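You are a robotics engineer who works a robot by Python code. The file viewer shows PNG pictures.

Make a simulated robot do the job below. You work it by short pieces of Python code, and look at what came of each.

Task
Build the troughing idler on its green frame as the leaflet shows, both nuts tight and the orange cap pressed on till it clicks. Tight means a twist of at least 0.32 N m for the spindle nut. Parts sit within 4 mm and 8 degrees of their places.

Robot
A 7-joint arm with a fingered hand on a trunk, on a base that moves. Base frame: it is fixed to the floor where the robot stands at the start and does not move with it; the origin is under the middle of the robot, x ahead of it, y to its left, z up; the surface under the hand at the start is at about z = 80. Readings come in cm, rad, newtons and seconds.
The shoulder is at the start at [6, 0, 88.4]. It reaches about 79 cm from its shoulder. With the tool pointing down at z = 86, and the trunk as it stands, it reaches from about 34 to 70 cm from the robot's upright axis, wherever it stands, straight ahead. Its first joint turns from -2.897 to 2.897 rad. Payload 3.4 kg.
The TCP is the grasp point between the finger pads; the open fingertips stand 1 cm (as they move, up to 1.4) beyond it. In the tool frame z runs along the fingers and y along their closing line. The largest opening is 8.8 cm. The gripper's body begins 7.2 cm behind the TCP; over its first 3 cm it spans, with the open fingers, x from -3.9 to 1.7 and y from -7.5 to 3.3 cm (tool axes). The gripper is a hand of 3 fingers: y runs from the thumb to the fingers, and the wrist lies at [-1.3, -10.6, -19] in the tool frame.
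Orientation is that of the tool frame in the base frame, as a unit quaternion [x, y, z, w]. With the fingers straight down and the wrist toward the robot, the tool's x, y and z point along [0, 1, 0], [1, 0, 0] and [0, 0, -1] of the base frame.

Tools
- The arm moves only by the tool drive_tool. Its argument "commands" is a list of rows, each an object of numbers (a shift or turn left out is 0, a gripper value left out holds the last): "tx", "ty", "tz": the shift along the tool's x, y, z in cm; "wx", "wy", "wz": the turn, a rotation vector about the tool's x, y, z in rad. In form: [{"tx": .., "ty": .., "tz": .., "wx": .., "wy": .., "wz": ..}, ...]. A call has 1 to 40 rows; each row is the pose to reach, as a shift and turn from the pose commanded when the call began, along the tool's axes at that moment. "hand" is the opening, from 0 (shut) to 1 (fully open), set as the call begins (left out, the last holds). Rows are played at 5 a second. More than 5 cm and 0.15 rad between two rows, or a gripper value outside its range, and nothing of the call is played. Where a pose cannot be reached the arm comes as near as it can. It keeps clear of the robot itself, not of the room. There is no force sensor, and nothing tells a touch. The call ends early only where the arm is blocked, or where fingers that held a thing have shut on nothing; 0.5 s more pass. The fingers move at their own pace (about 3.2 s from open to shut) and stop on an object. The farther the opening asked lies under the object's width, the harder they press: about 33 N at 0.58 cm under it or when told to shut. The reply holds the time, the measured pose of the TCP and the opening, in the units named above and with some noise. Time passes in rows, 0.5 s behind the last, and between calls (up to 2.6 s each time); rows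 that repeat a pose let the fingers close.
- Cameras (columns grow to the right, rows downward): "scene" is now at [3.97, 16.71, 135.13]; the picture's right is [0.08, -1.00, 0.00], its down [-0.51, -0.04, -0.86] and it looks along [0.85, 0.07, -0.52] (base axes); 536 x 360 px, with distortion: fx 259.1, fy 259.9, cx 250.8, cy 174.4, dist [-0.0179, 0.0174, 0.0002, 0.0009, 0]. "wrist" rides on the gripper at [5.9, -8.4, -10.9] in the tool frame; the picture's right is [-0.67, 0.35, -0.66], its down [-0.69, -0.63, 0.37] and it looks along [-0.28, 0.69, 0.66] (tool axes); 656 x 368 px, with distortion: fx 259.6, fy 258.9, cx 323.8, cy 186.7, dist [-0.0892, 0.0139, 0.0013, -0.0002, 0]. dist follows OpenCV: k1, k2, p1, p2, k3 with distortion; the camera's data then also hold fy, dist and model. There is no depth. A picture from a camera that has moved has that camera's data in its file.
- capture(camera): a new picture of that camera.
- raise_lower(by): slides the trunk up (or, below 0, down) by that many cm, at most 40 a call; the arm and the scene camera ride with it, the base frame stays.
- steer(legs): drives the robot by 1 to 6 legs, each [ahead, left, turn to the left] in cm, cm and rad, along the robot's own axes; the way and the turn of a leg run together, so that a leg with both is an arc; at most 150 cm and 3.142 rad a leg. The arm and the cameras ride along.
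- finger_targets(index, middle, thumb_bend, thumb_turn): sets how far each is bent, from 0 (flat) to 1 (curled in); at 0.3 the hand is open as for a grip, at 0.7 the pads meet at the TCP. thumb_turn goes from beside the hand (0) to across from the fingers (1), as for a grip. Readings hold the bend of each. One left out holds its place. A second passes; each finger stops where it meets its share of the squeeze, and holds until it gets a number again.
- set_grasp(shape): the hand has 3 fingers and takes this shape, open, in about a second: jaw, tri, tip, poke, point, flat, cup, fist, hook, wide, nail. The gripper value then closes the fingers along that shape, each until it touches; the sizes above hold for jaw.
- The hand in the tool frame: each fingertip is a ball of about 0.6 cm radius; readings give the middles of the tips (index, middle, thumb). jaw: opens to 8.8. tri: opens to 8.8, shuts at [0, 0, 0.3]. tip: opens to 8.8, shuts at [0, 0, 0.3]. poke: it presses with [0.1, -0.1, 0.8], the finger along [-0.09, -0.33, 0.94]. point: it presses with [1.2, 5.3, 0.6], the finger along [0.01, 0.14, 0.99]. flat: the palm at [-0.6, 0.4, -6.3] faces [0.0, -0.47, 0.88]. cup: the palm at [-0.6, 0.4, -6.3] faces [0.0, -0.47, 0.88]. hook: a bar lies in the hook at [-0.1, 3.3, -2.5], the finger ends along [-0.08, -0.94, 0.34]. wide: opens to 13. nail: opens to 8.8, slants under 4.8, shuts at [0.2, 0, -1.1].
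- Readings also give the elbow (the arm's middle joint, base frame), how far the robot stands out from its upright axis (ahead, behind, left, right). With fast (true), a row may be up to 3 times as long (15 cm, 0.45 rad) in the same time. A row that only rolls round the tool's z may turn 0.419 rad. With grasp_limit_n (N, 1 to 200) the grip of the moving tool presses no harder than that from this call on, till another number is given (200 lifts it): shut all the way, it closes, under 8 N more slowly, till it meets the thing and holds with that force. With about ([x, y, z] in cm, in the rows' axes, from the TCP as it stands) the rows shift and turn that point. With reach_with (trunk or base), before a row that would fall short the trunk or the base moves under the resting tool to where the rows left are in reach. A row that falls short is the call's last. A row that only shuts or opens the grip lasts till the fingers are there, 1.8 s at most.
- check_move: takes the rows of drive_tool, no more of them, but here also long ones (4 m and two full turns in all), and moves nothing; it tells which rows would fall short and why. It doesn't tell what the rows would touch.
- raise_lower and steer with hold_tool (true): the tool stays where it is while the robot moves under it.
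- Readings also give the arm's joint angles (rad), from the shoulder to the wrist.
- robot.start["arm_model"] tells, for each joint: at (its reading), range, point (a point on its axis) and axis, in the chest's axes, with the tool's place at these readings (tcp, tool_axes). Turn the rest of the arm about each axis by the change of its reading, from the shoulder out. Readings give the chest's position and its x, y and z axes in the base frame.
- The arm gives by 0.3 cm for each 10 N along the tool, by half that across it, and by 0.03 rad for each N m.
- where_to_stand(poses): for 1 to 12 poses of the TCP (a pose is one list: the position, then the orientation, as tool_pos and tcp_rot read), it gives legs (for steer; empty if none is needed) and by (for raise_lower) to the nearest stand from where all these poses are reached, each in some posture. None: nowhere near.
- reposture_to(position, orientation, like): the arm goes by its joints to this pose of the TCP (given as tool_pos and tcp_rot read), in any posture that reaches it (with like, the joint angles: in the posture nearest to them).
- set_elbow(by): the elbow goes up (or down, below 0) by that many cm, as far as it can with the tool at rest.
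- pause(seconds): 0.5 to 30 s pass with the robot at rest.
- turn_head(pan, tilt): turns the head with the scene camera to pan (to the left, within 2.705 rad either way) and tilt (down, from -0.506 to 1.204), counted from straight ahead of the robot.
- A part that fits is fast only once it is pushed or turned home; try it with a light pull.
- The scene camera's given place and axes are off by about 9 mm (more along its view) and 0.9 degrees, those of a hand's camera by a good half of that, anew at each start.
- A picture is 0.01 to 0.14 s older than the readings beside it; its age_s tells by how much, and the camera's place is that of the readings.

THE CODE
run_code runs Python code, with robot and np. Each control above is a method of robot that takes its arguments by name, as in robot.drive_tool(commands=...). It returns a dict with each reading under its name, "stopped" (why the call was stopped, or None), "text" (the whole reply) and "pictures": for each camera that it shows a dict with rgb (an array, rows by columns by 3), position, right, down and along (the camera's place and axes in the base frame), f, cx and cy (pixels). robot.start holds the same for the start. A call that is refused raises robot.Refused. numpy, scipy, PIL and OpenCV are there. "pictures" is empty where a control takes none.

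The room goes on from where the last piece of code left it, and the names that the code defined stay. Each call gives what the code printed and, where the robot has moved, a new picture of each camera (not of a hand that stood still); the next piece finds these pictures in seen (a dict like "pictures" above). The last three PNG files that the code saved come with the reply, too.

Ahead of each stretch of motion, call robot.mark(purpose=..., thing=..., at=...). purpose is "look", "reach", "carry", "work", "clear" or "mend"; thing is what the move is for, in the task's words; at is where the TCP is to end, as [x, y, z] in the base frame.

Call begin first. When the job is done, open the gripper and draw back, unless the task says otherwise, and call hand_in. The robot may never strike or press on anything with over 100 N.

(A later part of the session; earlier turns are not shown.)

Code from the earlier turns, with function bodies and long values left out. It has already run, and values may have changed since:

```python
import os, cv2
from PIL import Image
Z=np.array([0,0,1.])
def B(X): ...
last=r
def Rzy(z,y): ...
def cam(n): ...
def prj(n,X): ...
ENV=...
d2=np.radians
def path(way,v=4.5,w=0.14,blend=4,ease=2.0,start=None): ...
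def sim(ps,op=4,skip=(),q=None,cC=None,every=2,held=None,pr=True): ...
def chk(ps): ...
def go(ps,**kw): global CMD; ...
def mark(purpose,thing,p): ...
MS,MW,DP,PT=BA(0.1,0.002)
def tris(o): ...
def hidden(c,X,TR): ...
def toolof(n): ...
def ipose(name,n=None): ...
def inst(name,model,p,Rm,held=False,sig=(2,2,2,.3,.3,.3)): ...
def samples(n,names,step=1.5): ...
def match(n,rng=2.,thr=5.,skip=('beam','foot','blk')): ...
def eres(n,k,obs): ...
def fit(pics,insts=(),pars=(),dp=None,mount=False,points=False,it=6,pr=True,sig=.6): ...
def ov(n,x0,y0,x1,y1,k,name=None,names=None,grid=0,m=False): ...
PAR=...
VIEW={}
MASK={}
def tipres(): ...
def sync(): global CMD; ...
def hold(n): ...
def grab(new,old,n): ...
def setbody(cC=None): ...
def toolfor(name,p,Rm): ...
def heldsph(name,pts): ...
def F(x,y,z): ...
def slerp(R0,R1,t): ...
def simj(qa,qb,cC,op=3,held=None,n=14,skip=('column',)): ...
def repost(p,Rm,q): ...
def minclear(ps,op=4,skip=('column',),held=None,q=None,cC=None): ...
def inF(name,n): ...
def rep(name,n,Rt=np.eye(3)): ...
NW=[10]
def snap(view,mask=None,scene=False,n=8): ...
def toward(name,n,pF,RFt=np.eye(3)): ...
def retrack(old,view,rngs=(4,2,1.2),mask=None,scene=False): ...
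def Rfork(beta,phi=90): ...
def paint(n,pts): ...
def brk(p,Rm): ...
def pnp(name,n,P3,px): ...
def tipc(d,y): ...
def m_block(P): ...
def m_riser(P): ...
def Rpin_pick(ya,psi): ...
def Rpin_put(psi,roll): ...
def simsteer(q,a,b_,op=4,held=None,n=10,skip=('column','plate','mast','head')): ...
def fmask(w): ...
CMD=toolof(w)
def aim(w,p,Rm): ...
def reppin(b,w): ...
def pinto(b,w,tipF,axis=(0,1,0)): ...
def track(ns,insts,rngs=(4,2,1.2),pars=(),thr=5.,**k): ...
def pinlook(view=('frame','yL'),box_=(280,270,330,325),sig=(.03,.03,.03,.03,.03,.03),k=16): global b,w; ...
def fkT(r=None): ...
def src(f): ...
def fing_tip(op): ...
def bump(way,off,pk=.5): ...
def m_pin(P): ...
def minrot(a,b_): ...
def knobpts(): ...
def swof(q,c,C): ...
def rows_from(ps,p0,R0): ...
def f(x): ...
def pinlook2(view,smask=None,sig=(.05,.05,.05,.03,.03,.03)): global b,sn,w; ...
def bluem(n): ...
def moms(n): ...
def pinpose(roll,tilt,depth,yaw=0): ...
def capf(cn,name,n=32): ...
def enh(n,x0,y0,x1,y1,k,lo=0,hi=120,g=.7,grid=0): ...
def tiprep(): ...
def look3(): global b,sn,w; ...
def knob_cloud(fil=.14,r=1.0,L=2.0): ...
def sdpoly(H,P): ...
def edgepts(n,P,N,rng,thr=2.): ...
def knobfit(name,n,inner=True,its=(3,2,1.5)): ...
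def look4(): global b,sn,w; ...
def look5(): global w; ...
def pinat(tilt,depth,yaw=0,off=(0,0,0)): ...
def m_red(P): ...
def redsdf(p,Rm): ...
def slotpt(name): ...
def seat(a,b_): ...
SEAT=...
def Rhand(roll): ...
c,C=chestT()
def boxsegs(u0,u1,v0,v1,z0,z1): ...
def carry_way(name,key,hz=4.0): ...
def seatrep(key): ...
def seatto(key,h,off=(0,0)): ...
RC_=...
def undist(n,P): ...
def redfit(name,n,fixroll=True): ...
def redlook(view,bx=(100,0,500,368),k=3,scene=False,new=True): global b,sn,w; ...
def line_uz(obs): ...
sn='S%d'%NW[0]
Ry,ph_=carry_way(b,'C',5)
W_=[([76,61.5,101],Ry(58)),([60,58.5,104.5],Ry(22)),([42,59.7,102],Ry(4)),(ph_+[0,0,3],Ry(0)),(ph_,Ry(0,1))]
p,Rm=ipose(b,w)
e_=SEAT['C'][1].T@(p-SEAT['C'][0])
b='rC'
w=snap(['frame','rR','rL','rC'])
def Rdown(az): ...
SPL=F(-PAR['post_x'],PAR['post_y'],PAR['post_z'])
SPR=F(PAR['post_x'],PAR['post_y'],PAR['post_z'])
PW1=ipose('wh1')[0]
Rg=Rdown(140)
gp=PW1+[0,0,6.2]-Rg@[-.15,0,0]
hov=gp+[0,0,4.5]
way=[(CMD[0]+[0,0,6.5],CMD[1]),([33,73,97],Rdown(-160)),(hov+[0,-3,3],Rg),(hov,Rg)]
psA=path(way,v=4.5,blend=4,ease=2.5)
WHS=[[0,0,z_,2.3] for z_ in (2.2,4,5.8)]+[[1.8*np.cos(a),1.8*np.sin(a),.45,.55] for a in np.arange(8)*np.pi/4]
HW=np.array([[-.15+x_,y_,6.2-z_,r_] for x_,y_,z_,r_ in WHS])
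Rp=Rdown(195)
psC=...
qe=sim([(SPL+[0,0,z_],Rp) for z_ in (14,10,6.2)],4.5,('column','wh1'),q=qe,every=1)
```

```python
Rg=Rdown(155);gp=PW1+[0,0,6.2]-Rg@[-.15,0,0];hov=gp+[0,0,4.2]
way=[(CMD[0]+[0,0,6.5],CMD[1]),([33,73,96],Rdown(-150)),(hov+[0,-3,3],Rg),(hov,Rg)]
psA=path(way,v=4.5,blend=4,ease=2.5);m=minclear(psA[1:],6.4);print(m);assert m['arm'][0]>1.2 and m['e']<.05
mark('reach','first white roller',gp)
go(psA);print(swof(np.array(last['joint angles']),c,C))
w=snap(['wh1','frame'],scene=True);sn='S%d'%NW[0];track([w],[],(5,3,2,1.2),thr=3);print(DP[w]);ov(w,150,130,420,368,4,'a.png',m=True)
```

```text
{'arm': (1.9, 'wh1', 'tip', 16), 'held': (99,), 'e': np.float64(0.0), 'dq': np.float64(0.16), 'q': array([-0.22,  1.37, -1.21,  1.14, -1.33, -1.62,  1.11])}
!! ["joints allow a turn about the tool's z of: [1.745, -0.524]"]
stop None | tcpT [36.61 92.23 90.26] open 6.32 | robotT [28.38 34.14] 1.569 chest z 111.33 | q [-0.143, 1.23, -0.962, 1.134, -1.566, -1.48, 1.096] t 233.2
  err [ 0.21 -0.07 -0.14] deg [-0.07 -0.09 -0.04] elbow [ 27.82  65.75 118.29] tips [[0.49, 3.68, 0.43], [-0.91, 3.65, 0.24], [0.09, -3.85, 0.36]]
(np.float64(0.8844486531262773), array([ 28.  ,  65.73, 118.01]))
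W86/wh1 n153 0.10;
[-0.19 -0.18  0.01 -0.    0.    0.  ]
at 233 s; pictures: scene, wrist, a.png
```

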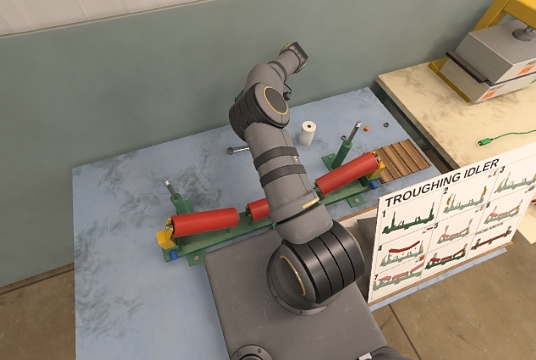

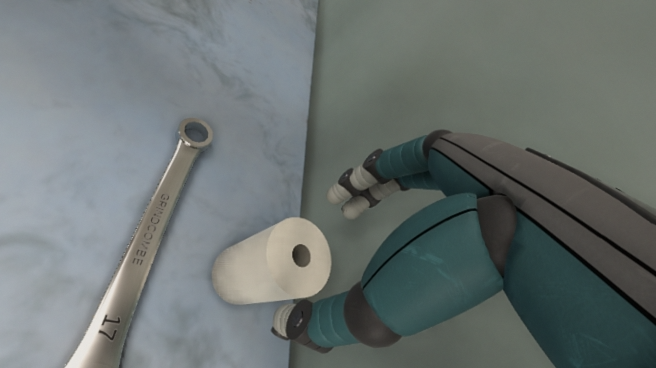

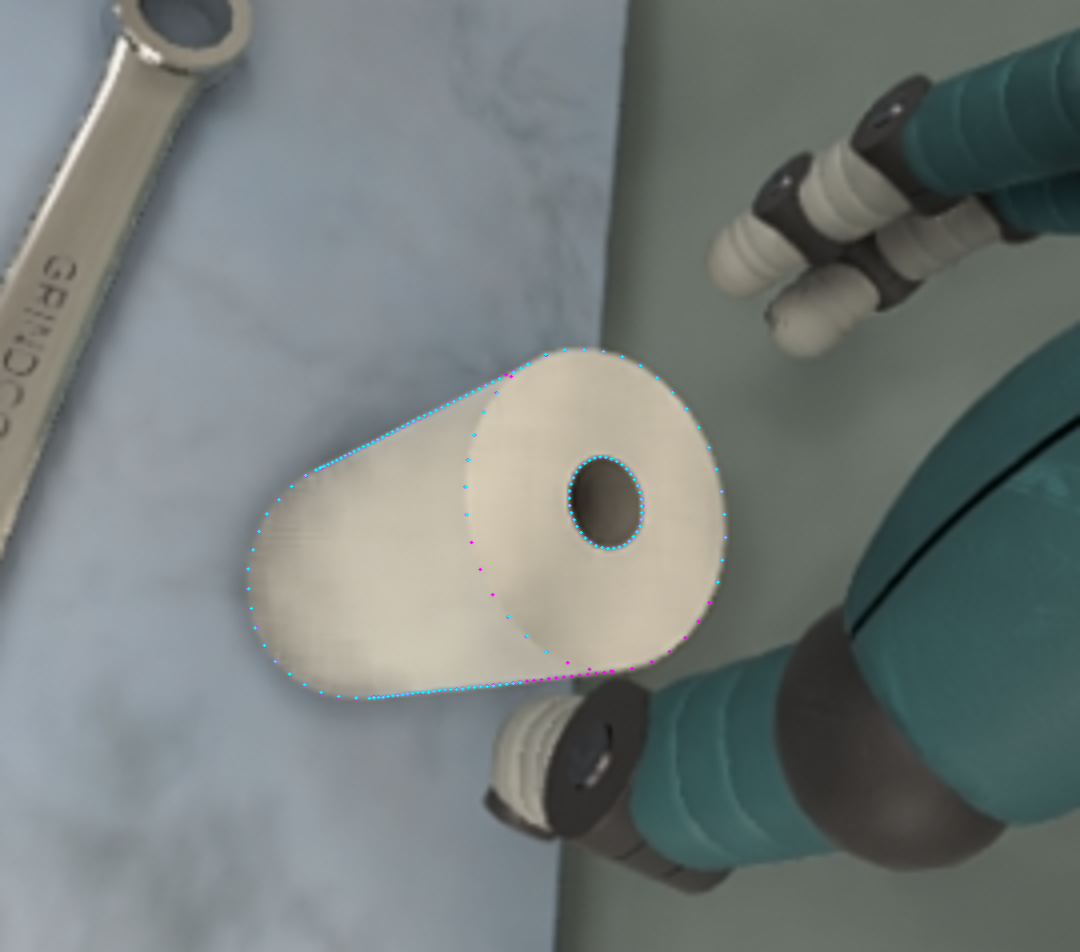

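```python
gp=PW1+[0,0,6.2]-Rg@[-.18,0,0];tg=aim(w,gp,Rg)
go(path([tg],v=1.1,ease=2),hand=.62)
w=snap(['wh1']);track([w],[],(5,3,2,1.2),thr=3);pt,Rt=toolof(w);e_=Rt.T@(PW1+[0,0,6.2]-pt)-[-.18,0,0];print('off',e_);assert np.abs(e_).max()<.4;e_[2]=0
grab('wa_a','wh1',w);b='wa_a';ph,Rh=ipose(b);inst(b,'white',ph-e_*.8,Rh,True);ENV.pop('wh1',None)
go([(CMD[0]+CMD[1]@(e_*.8),CMD[1])]*7,hand=0,grasp_limit_n=15)
mark('carry','first white roller',SPL+[0,0,6.2])
go(path([(CMD[0]+[-.5,-1,6],CMD[1])],v=2,ease=2.5))
def whlook(view,bx=(150,130,420,368),k=4,scene=False,rngs=(6,4,2,1.2)):
    global b,w,sn
    old=b;b=old.split('_')[0]+'_%d'%(NW[0]+1);inst(b,'white',*ipose(old),True,sig=(.3,.3,.3,.1,.1,.1))
    w=snap([b]+list(view),None,scene=scene,n=12);sn='S%d'%NW[0]
    track([w],[b],rngs,thr=3);ph,Rh=ipose(b);print('in hand',ph,Rh[:,2].round(3),DP[w]);ov(w,*bx,k,'a.png',m=True)
whlook([])
```

```text
!! ["joints allow a turn about the tool's z of: [1.571, -0.524]"]
stop None | tcpT [36.4  92.46 86.31] open 5.62 | robotT [28.38 34.14] 1.569 chest z 111.33 | q [-0.117, 1.307, -0.92, 1.098, -1.534, -1.426, 1.063] t 234.7
  err [ 0.09  0.04 -0.08] deg [-0.06  0.04 -0.35] elbow [ 27.94  66.11 115.99] tips [[0.49, 3.31, 0.41], [-0.91, 3.29, 0.32], [0.0, -3.38, 0.36]]
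W87/wh1 n110 0.08;
off [ 0.08 -0.03  0.09]
!! ["joints allow a turn about the tool's z of: [1.571, -0.349]"]
stop None | tcpT [36.36 92.4  86.24] open 3.41 | robotT [28.38 34.14] 1.569 chest z 111.33 | q [-0.122, 1.306, -0.918, 1.107, -1.532, -1.424, 1.059] t 237.2
  err [ 0.05  0.06 -0.15] deg [-0.06  0.04 -0.35] elbow [ 28.3   66.22 116.33] tips [[0.47, 2.18, 0.27], [-0.91, 2.28, 0.43], [-0.01, -2.57, 0.36]]
!! ["joints allow a turn about the tool's z of: [1.745, -0.524]"]
stop None | tcpT [35.75 91.26 92.09] open 3.41 | robotT [28.38 34.14] 1.569 chest z 111.29 | q [-0.202, 1.169, -1.0, 1.229, -1.576, -1.499, 1.079] t 238.6
  err [-0.06 -0.08 -0.3 ] deg [-0.06  0.04 -0.35] elbow [ 26.3   64.9  119.43] tips [[0.47, 2.18, 0.27], [-0.91, 2.28, 0.43], [-0.01, -2.57, 0.36]]
W88/wa_88 n100 0.10;
wa_88 [-0.06 -0.23  6.24] rot [ 0.38  1.02 -0.  ] sd [0.01 0.01 0.02 0.13 0.11 5.73]
in hand [-0.06 -0.23  6.24] [-0.02  0.01 -1.  ] [ 0.  0.  0. -0. -0.  0.]
at 239 s; pictures: scene, wrist, a.png
```

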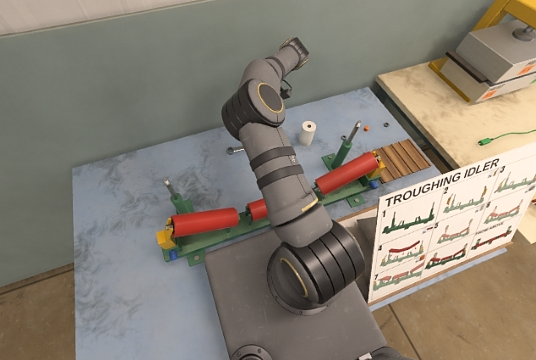

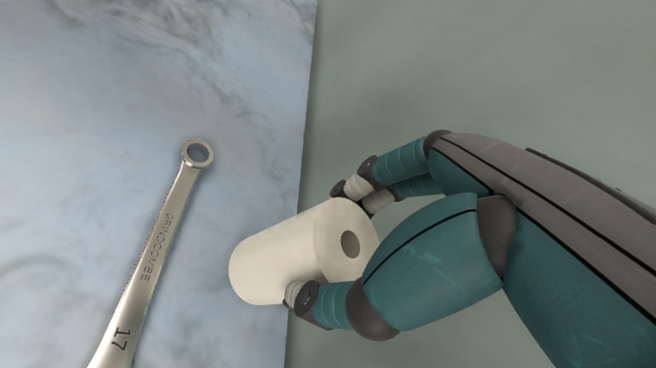

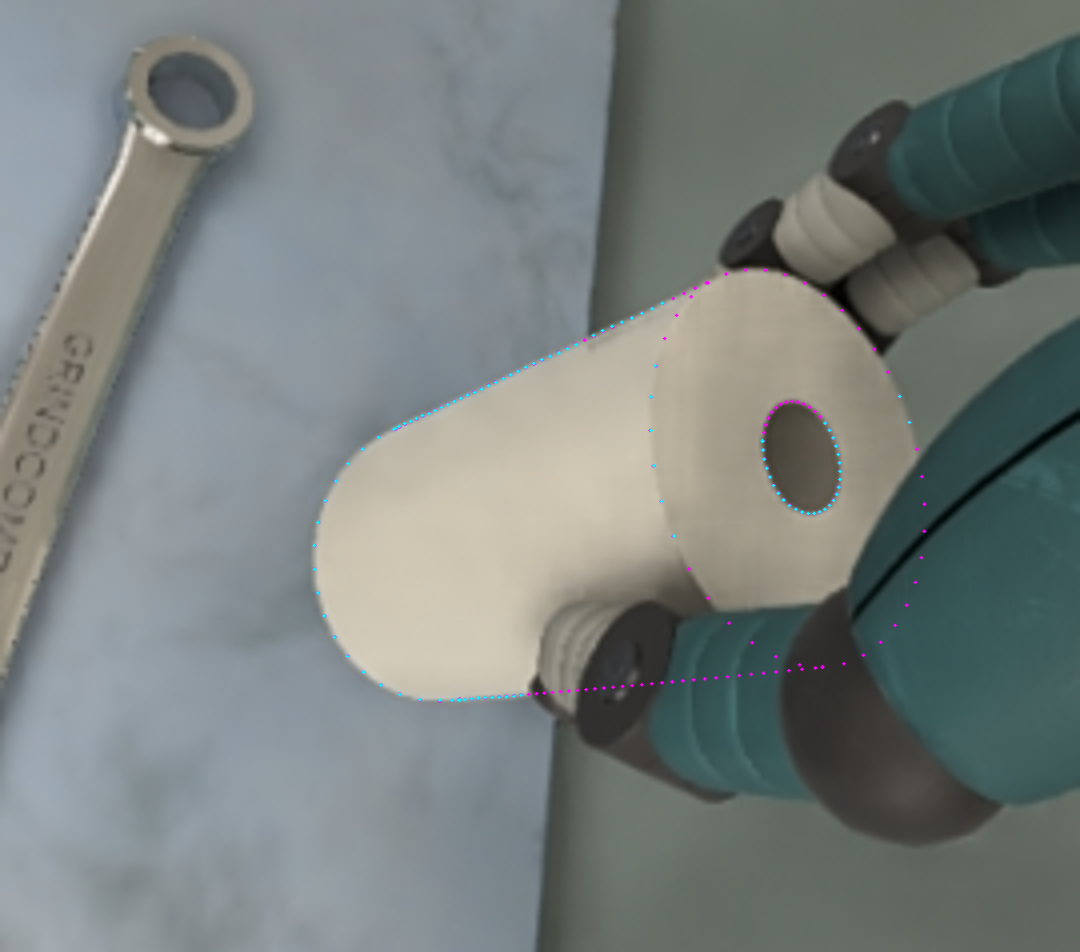

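```python
def whtool(name,pb_,Rn):
    ph,Rh=ipose(name);Rm=minrot(Rn@Rh[:,2],Z)@Rn;return np.array(pb_,float)-Rm@ph,Rm
HW=heldsph(b,WHS);Rp=Rdown(200);SH=PAR['sp_z2']-PAR['post_z']
psC=path([([22,80,107],Rdown(178)),whtool(b,SPL+[.5,.5,SH+2.7],Rp),whtool(b,SPL+[0,0,SH+1.1],Rp)],v=3.5,blend=4,ease=3);m=minclear(psC,4.5,held=HW);print(m);assert m['arm'][0]>1.2 and m['e']<.05 and m['held'][0]>.5
go(psC);print(swof(np.array(last['joint angles']),c,C))
whlook(['frame','yL','rL'],(0,0,420,368),3,scene=True)
def whrep(SP):
    p,Rm=ipose(b,w);print('bottom',p-SP,'axis',Rm[:,2].round(3))
def whto(SP,h):
    p,Rm=ipose(b,w);D=minrot(Rm[:,2],Z);return SP+[0,0,h]+D@(CMD[0]-p),D@CMD[1]
whrep(SPL)
```

```text
{'arm': (4.1, 'wall', 'fing', 0), 'held': (0.9, 'spL', 14), 'e': np.float64(0.0), 'dq': np.float64(0.16), 'q': array([-1.74,  0.41, -1.6 ,  1.92, -2.1 , -1.51,  1.1 ])}
!! ["joints allow a turn about the tool's z of: [0.524, -2.967]"]
stop None | tcpT [  7.03  67.9  109.85] open 3.35 | robotT [28.38 34.14] 1.569 chest z 111.25 | q [-1.731, 0.431, -1.613, 1.927, -2.08, -1.538, 1.08] t 242.4
  err [ 0.15 -0.15 -0.03] deg [-0.19  0.02 -0.27] elbow [ 17.58  42.02 135.01] tips [[0.37, 2.15, 0.31], [-0.91, 2.28, 0.43], [0.03, -2.54, 0.28]]
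(np.float64(0.4857053713982339), array([ 17.62,  42.07, 134.89]))
W89/wa_89 n94 0.09; W89/frame n187 0.50; W89/yL n124 0.19; W89/rL n82 0.56;
wa_89 [-0.07 -0.23  6.26] rot [-0.01 -0.06  0.  ] sd [0.01 0.01 0.03 0.18 0.14 5.73]
in hand [-0.07 -0.23  6.26] [-0.02  0.01 -1.  ] [ 0.   -0.07  0.12  0.    0.    0.  ]
bottom [ 0.21 -0.2  10.65] axis [0. 0. 1.]
at 242 s; pictures: scene, wrist, a.png
```

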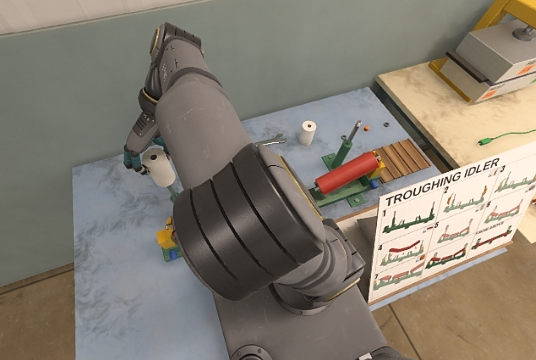

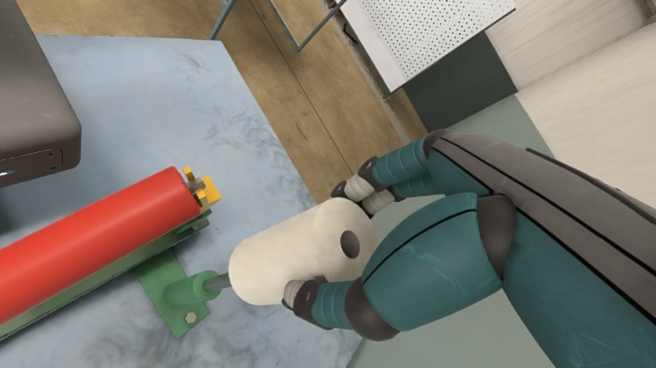

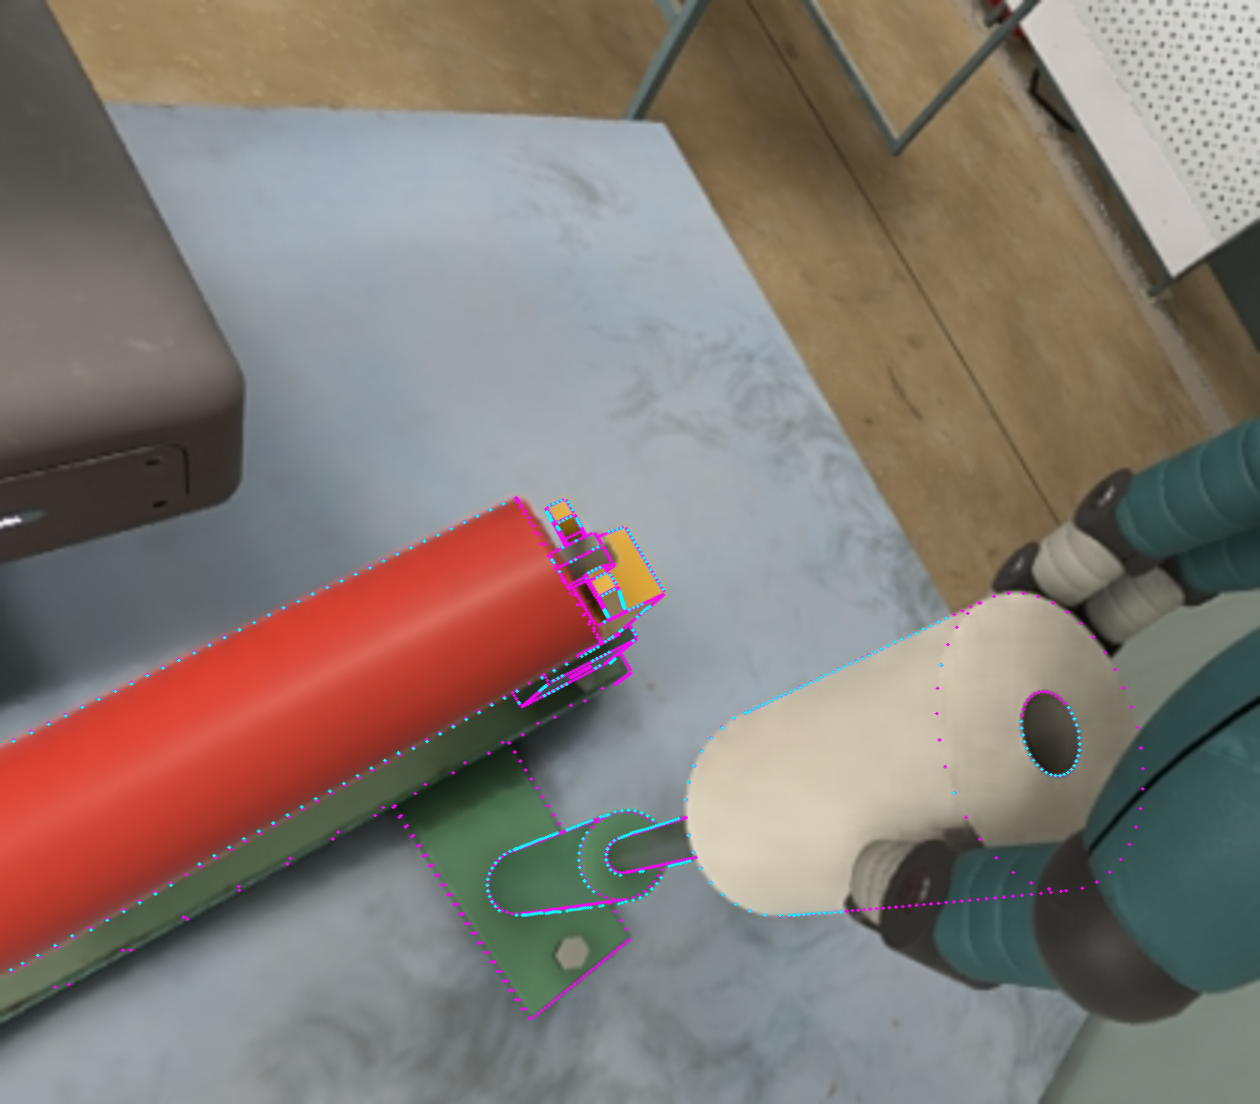

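```python
def redmask(n,names):
    out=[]
    for k_ in names:
        p,Rm=ipose(k_);X=p+(RC_*[1.01,1.04,1.04])@Rm.T;cc,Rc_=cam(n);Xc=(X-cc)@Rc_;ok=(Xc[:,2]>1)&(np.abs(Xc[:,:2]/Xc[:,2:]).max(1)<1.9)
        if ok.sum()>10: out.append(cv2.convexHull(prj(n,X[ok]).astype(np.int32))[:,0].tolist())
    return out
MASK[w]=fmask(w)+redmask(w,['rL']);VIEW[w]=[b,'frame','yL'];track([w],[b],(2,1.2,1.2),thr=3);whrep(SPL);print(DP[w][:3],np.degrees(DP[w][3:]))
VIEW[sn]=[b,'frame','yL','yR2','wh2'];MASK[sn]=[[(120,160),(145,90),(155,20),(205,28),(215,80),(265,150),(360,240),(400,360),(228,360),(175,255),(172,205),(183,187),(162,148),(146,150),(145,175)],[(376,196),(536,140),(536,360),(366,360)]]+redmask(sn,['rR'])
track([w,sn],[b],(2,1.2,1.2),thr=3);whrep(SPL);print(DP[w][:3],np.degrees(DP[w][3:]),DP[sn])
Image.fromarray(np.hstack([ov(w,140,230,250,340,7,m=True),ov(sn,120,143,230,253,7,m=True)])).save('a.png')
```

```text
W89/wa_89 n94 0.09; W89/frame n190 0.54; W89/yL n121 0.18;
wa_89 [-0.07 -0.23  6.26] rot [-0.01 -0.06  0.  ] sd [0.01 0.01 0.03 0.18 0.14 5.73]
W89/wa_89 n94 0.09; W89/frame n190 0.53; W89/yL n122 0.18;
wa_89 [-0.07 -0.23  6.26] rot [-0.01 -0.06  0.  ] sd [0.01 0.01 0.03 0.18 0.14 5.73]
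bottom [ 0.16 -0.19 10.56] axis [0. 0. 1.]
[-0.05 -0.05  0.02] [0.08 0.1  0.15]
W89/wa_89 n94 0.09; W89/frame n189 0.57; W89/yL n120 0.17; S89/wa_89 n63 0.16; S89/frame n144 0.16; S89/yL n39 0.18; S89/yR2 n24 0.16; S89/wh2 n62 0.22;
wa_89 [-0.07 -0.23  6.26] rot [ 0.   -0.06  0.01] sd [0.01 0.01 0.02 0.17 0.14 5.73]
W89/wa_89 n94 0.09; W89/frame n190 0.59; W89/yL n119 0.16; S89/wa_89 n62 0.16; S89/frame n144 0.16; S89/yL n39 0.18; S89/yR2 n24 0.15; S89/wh2 n61 0.21;
wa_89 [-0.07 -0.23  6.26] rot [ 0.   -0.06  0.01] sd [0.01 0.01 0.02 0.17 0.14 5.73]
bottom [ 0.16 -0.21 10.54] axis [0. 0. 1.]
[-0.04 -0.07  0.  ] [0.1  0.12 0.12] [-0.    0.03  0.06 -0.    0.    0.  ]
at 242 s; pictures: a.png
```

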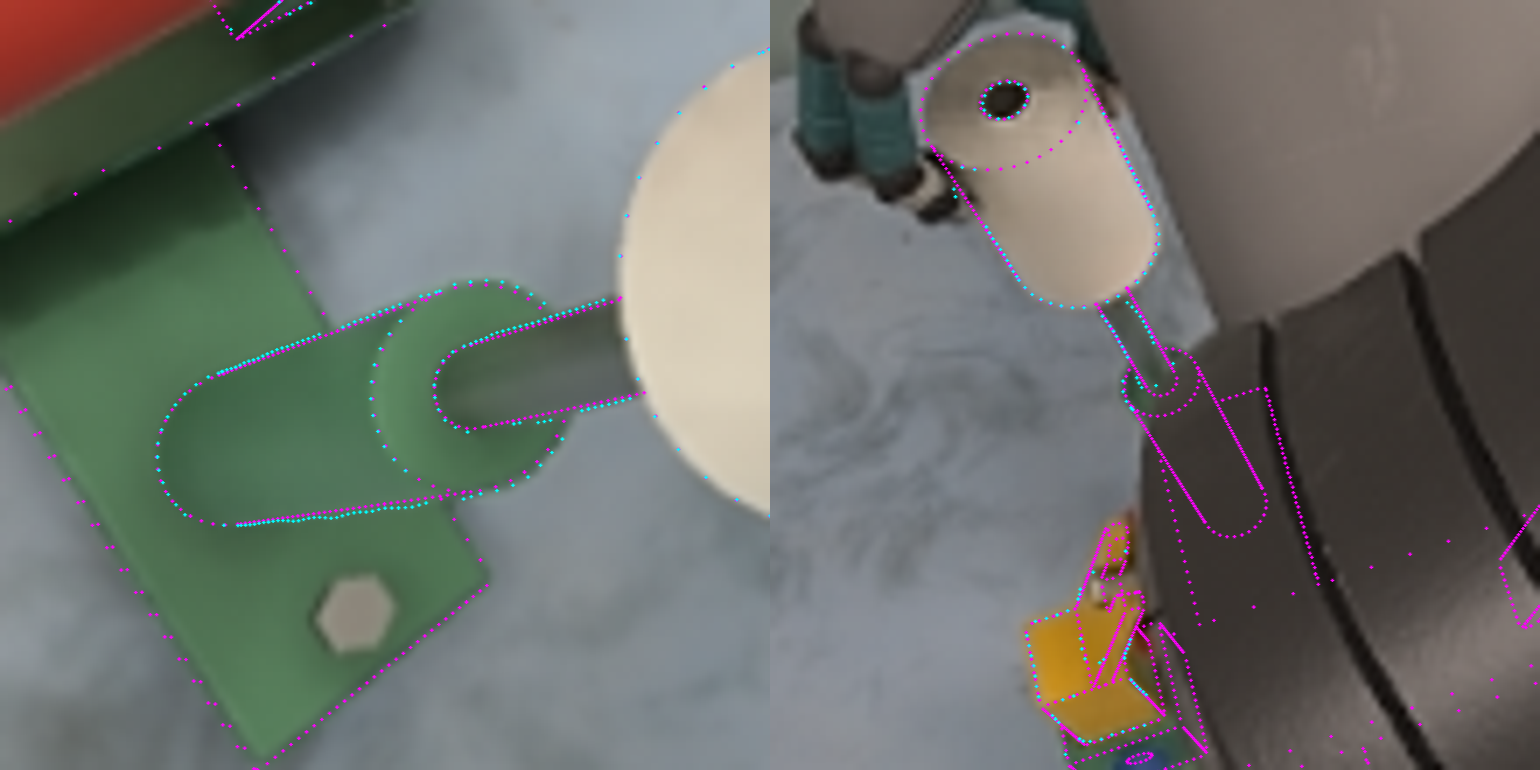

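```python
fit(['W67','W68','W69','W89','W54','S54'],[],('sp_r','post_r'),it=3)
SMK=MASK[sn]
go(path([whto(SPL,SH+.3)],v=.3,ease=1.2))
def whlook2(SP,reds,view,smask=None):
    whlook([],scene=smask is not None,rngs=(3,2,1.2));MASK[w]=fmask(w)+redmask(w,reds);VIEW[w]=[b]+view;nn=[w]
    if smask is not None: VIEW[sn]=[b,'frame','yL','yR2'];MASK[sn]=smask;nn+=[sn]
    track(nn,[b],(3,2,1.2),thr=3);whrep(SP);print(DP[w][:3],np.degrees(DP[w][3:]));ov(w,130,150,400,368,4,'a.png',m=True)
whlook2(SPL,['rL'],['frame','yL'],SMK)
```

```text
W54/p1_54 n69 0.38; W54/frame n584 0.14; W54/yL n99 0.19; S54/frame n166 0.14; S54/yL n44 0.12; S54/yR n35 0.31; S54/r1 n40 0.45; S54/r2 n42 0.17; S54/r3 n62 0.32; W67/r1_67 n114 0.29; W67/frame n304 0.35; W67/yR2 n242 0.26; W67/r2 n93 0.18; W67/r3 n5 0.18; W68/r1_68 n124 0.34; W68/frame n274 0.30; W68/yR2 n74 0.35; W68/r2 n98 0.21; W68/r3 n46 0.18; W69/r1_69 n96 0.25; W69/frame n251 0.26; W69/yR2 n50 0.47; W69/r2 n93 0.17; W69/r3 n41 0.18; W89/wa_89 n94 0.11; W89/frame n190 0.40; W89/yL n119 0.16;
sp_r 0.566(0.00), post_r 1.368(0.00)
!! ["joints allow a turn about the tool's z of: [0.524, -2.967]"]
stop None | tcpT [  6.86  68.12 109.08] open 3.37 | robotT [28.38 34.14] 1.569 chest z 111.25 | q [-1.714, 0.44, -1.59, 1.929, -2.073, -1.524, 1.072] t 243.3
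  err [ 0.16 -0.13 -0.15] deg [ 0.15 -0.16 -0.18] elbow [ 17.14  42.28 134.78] tips [[0.37, 2.15, 0.31], [-0.85, 2.36, 0.25], [0.05, -2.63, 0.28]]
W90/wa_90 n102 0.13;
wa_90 [-0.14 -0.23  6.26] rot [ 0.02 -0.44  1.67] sd [0.01 0.01 0.02 0.16 0.12 5.  ]
in hand [-0.14 -0.23  6.26] [-0.01  0.01 -1.  ] [ 0.  0.  0.  0.  0. -0.]
W90/wa_90 n101 0.12; W90/frame n189 0.41; W90/yL n127 0.12; S90/wa_90 n71 0.20; S90/frame n139 0.22; S90/yL n39 0.19; S90/yR2 n22 0.12;
wa_90 [-0.14 -0.23  6.25] rot [-0.05 -0.48  0.71] sd [0.01 0.01 0.02 0.15 0.12 5.53]
bottom [ 0.    0.14 10.05] axis [ 0.   -0.01  1.  ]
[-0.01 -0.21  0.03] [0.02 0.06 0.1 ]
at 243 s; pictures: scene, wrist, a.png
```

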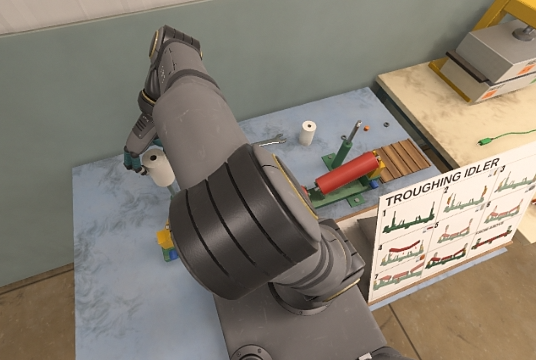

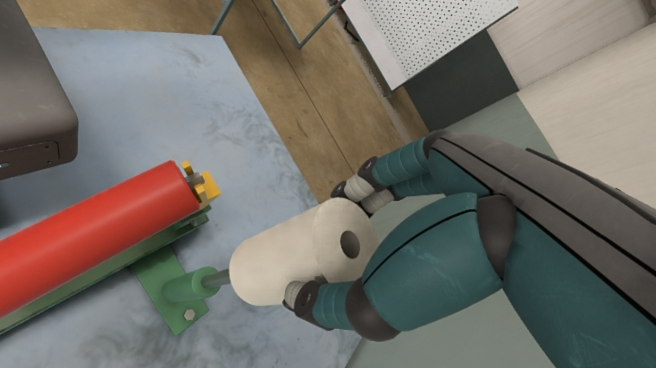

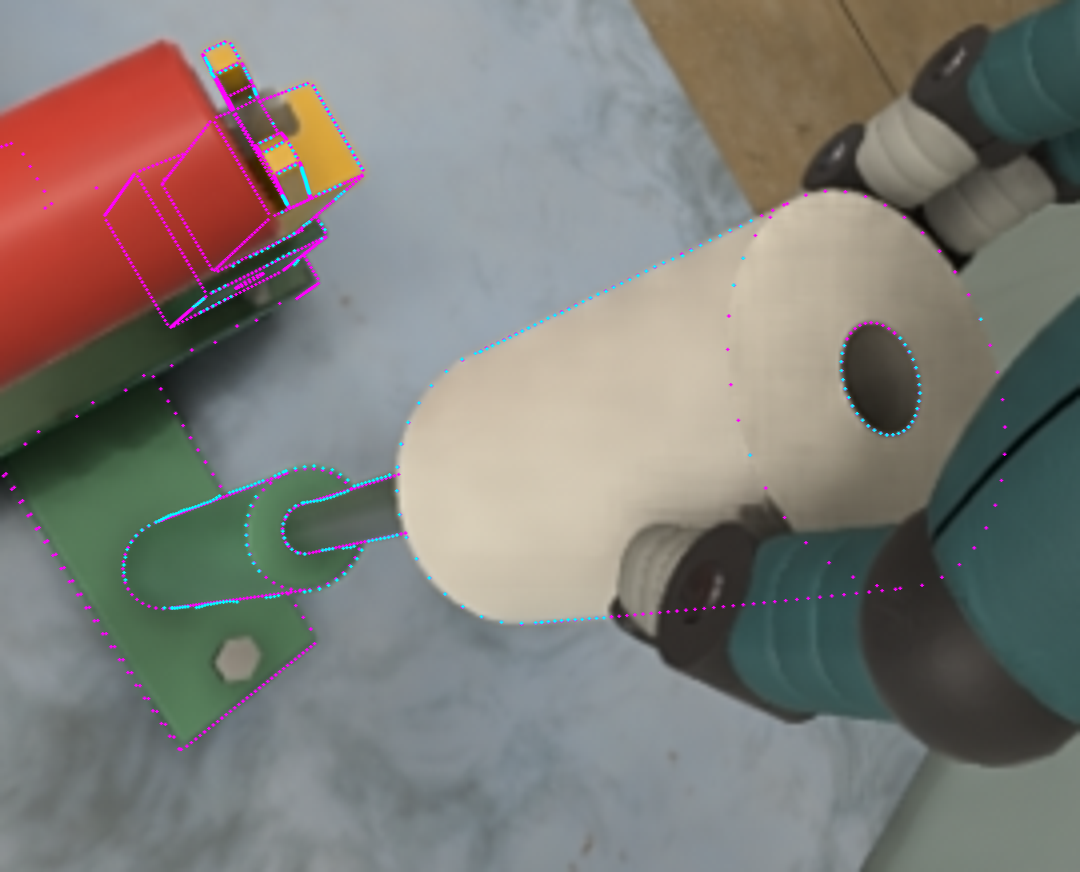

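```python
go([whto(SPL,SH+h) for h in (.35,.2,0,-.25,-.5,-.75)])
whlook2(SPL,['rL'],['frame','yL'],SMK)
```

```text
!! ["joints allow a turn about the tool's z of: [0.524, -2.967]"]
stop None | tcpT [  6.74  68.21 108.  ] open 3.37 | robotT [28.38 34.14] 1.569 chest z 111.25 | q [-1.669, 0.459, -1.536, 1.939, -2.058, -1.513, 1.056] t 244.8
  err [ 0.07  0.02 -0.03] deg [ 0.02 -0.18 -0.18] elbow [ 16.62  42.62 134.47] tips [[0.44, 2.21, 0.29], [-0.85, 2.36, 0.25], [0.05, -2.63, 0.28]]
W91/wa_91 n100 0.11;
wa_91 [-0.14 -0.23  6.25] rot [ 0.02  0.02 -0.  ] sd [0.01 0.01 0.02 0.16 0.13 5.73]
in hand [-0.14 -0.23  6.25] [-0.01  0.01 -1.  ] [ 0.  0.  0.  0.  0. -0.]
W91/wa_91 n99 0.11; W91/frame n202 0.39; W91/yL n113 0.14; S91/wa_91 n63 0.17; S91/frame n120 0.21; S91/yL n19 0.12; S91/yR2 n22 0.17;
wa_91 [-0.14 -0.23  6.25] rot [ 0.02  0.02 -0.02] sd [0.01 0.01 0.02 0.15 0.13 5.73]
bottom [-0.16  0.07  8.78] axis [-0. -0.  1.]
[-0.04 -0.15  0.05] [0.04 0.   0.08]
at 245 s; pictures: scene, wrist, a.png
```

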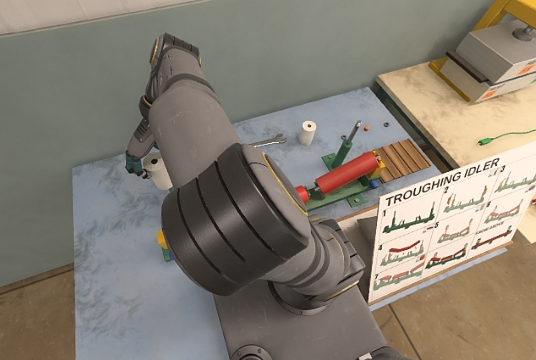

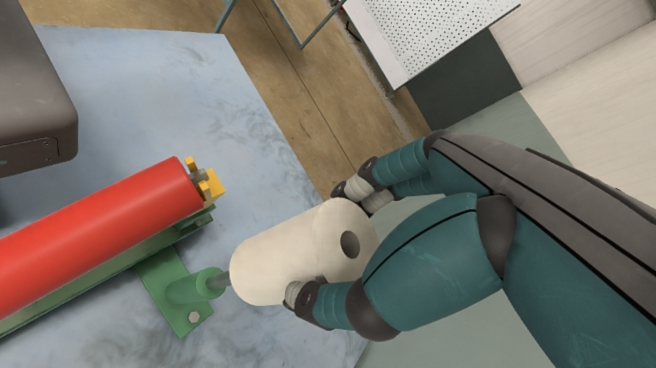

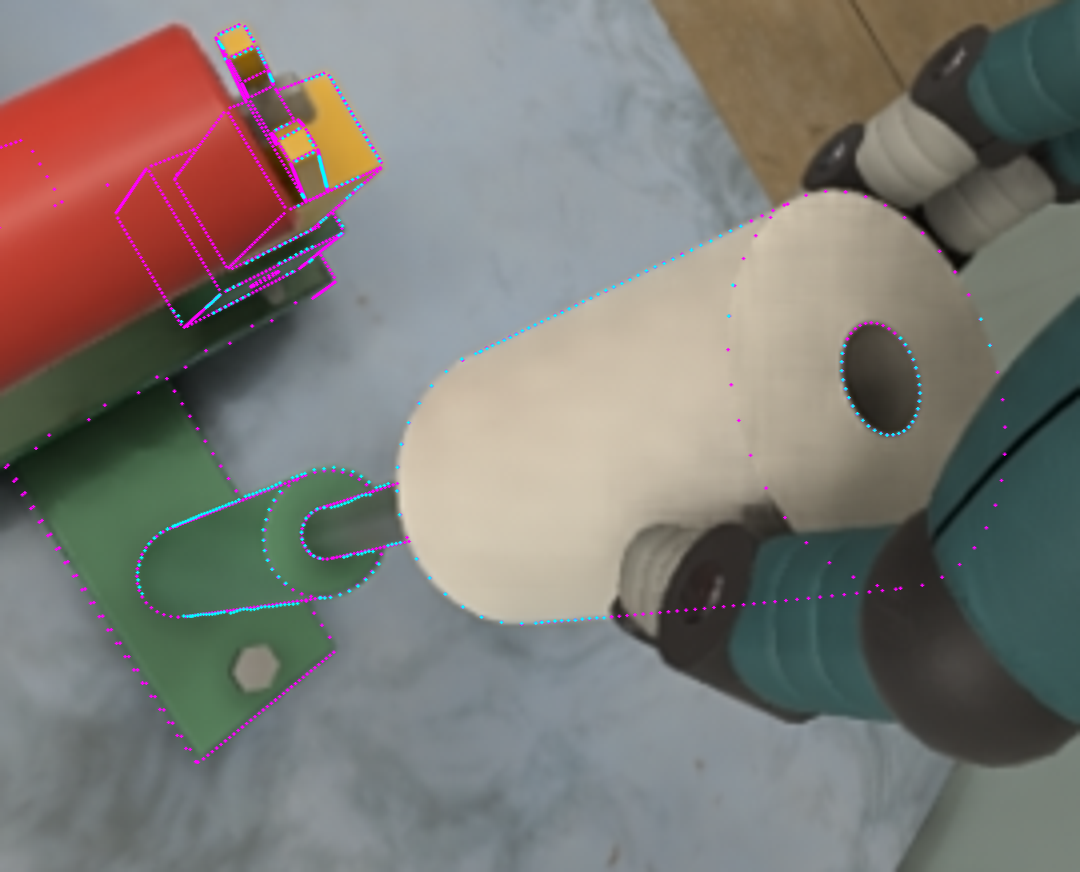

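```python
go([whto(SPL+[-.03,0,0],h) for h in (8.7,8.5,8.3,8.05,7.8,7.5)])
whlook2(SPL,['rL'],['frame','yL'],SMK)
```

```text
!! ["joints allow a turn about the tool's z of: [0.524, -2.967]"]
stop None | tcpT [  6.78  68.08 106.74] open 3.37 | robotT [28.38 34.14] 1.569 chest z 111.25 | q [-1.644, 0.463, -1.506, 1.972, -2.04, -1.494, 1.019] t 246.6
  err [-0.04 -0.04 -0.01] deg [-0.17  0.21 -0.17] elbow [ 16.41  43.26 134.37] tips [[0.38, 2.16, 0.32], [-0.85, 2.36, 0.25], [0.16, -2.63, 0.26]]
W92/wa_92 n100 0.12;
wa_92 [-0.18 -0.24  6.25] rot [-0.01 -0.7   0.  ] sd [0.01 0.01 0.02 0.14 0.12 5.73]
in hand [-0.18 -0.24  6.25] [ 0.    0.01 -1.  ] [ 0.  0.  0.  0.  0. -0.]
W92/wa_92 n99 0.11; W92/frame n189 0.38; W92/yL n117 0.15; S92/wa_92 n65 0.33; S92/frame n114 0.22; S92/yL n16 0.10; S92/yR2 n23 0.11;
wa_92 [-0.18 -0.24  6.25] rot [-0.03 -0.72 -0.02] sd [0.01 0.01 0.02 0.13 0.12 5.73]
bottom [-0.06 -0.08  7.52] axis [ 0.01 -0.01  1.  ]
[-0.07 -0.14  0.03] [0.11 0.04 0.11]
at 247 s; pictures: scene, wrist, a.png
```

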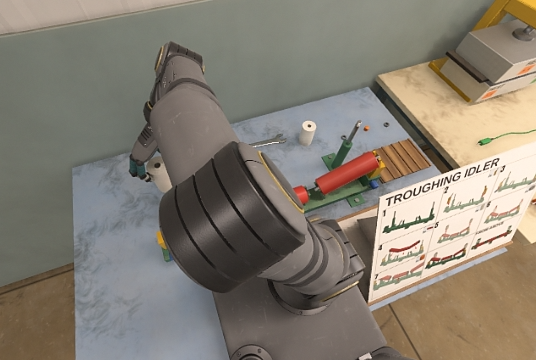

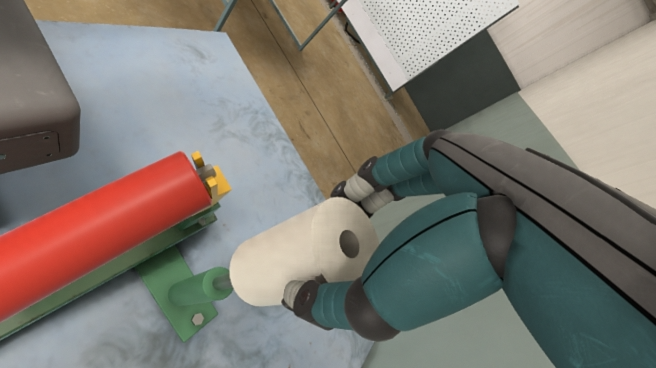

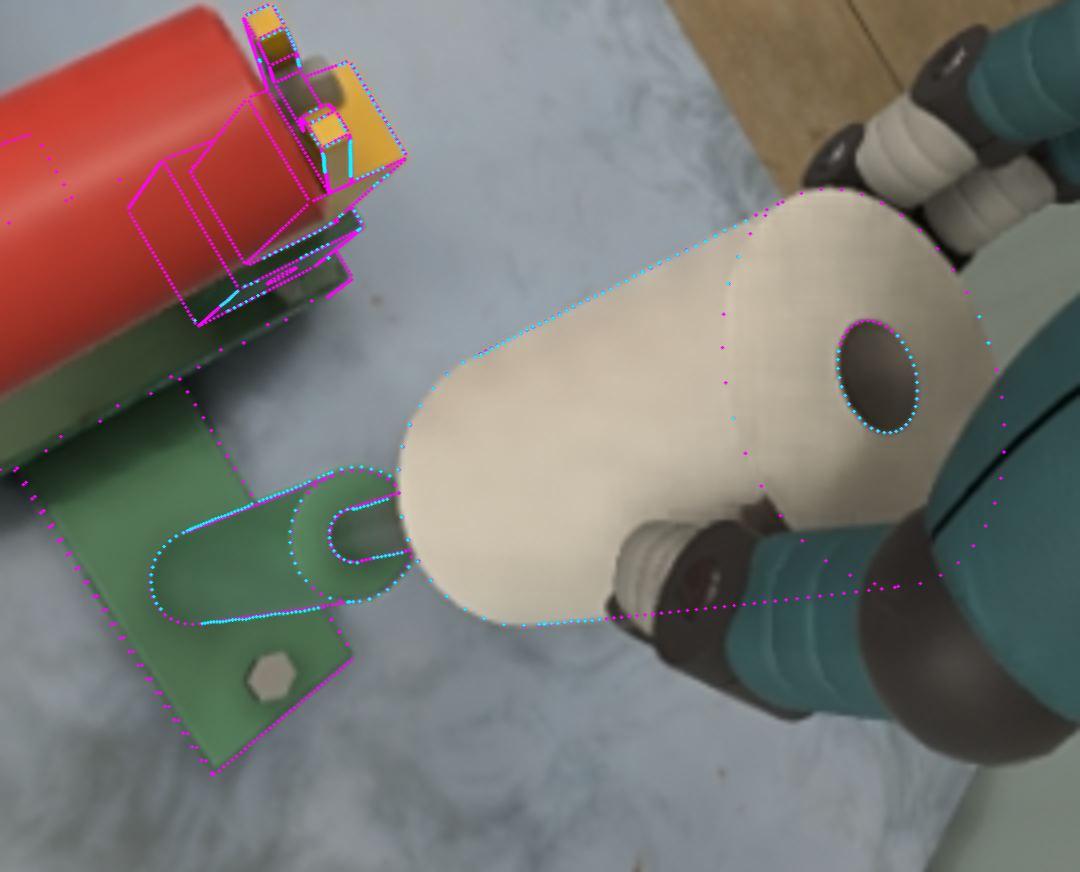

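```python
p,Rm=ipose(b,w);d_=np.array([.02,.12,0])
ps=path([(CMD[0]+d_+[0,0,-1],CMD[1]),(CMD[0]+d_+[0,0,-(p-SPL)[2]-.15],CMD[1])],v=.8,blend=.3,ease=2);print(minclear(ps,4.5))
go(ps)
whlook2(SPL,['rL'],['frame','yL'])
```

```text
{'arm': (1.5, 'spL', 'tip', 5), 'held': (99,), 'e': np.float64(0.0), 'dq': np.float64(0.03), 'q': array([-1.46,  0.59, -1.28,  2.07, -1.89, -1.4 ,  0.83])}
!! ["joints allow a turn about the tool's z of: [0.873, -3.142]"]
stop None | tcpT [ 6.89 68.27 99.11] open 3.37 | robotT [28.38 34.14] 1.569 chest z 111.26 | q [-1.454, 0.583, -1.279, 2.063, -1.901, -1.4, 0.833] t 249.2
  err [0.06 0.02 0.03] deg [ 0.   -0.07 -0.18] elbow [ 14.11  45.28 132.38] tips [[0.48, 2.21, 0.37], [-0.85, 2.36, 0.25], [0.16, -2.63, 0.26]]
W93/wa_93 n85 0.13;
wa_93 [-0.11 -0.24  6.24] rot [ 0.17  0.55 -0.04] sd [0.01 0.01 0.03 0.17 0.16 5.73]
in hand [-0.11 -0.24  6.24] [-0.01  0.01 -1.  ] [ 0.  0.  0. -0. -0.  0.]
W93/wa_93 n83 0.12; W93/frame n148 0.18; W93/yL n108 0.23;
wa_93 [-0.11 -0.24  6.24] rot [ 0.16  0.54 -0.04] sd [0.01 0.01 0.04 0.18 0.16 5.73]
bottom [0.08 0.06 0.12] axis [ 0. -0.  1.]
[ 0.03 -0.15  0.04] [ 0.03  0.19 -0.07]
at 249 s; pictures: scene, wrist, a.png
```

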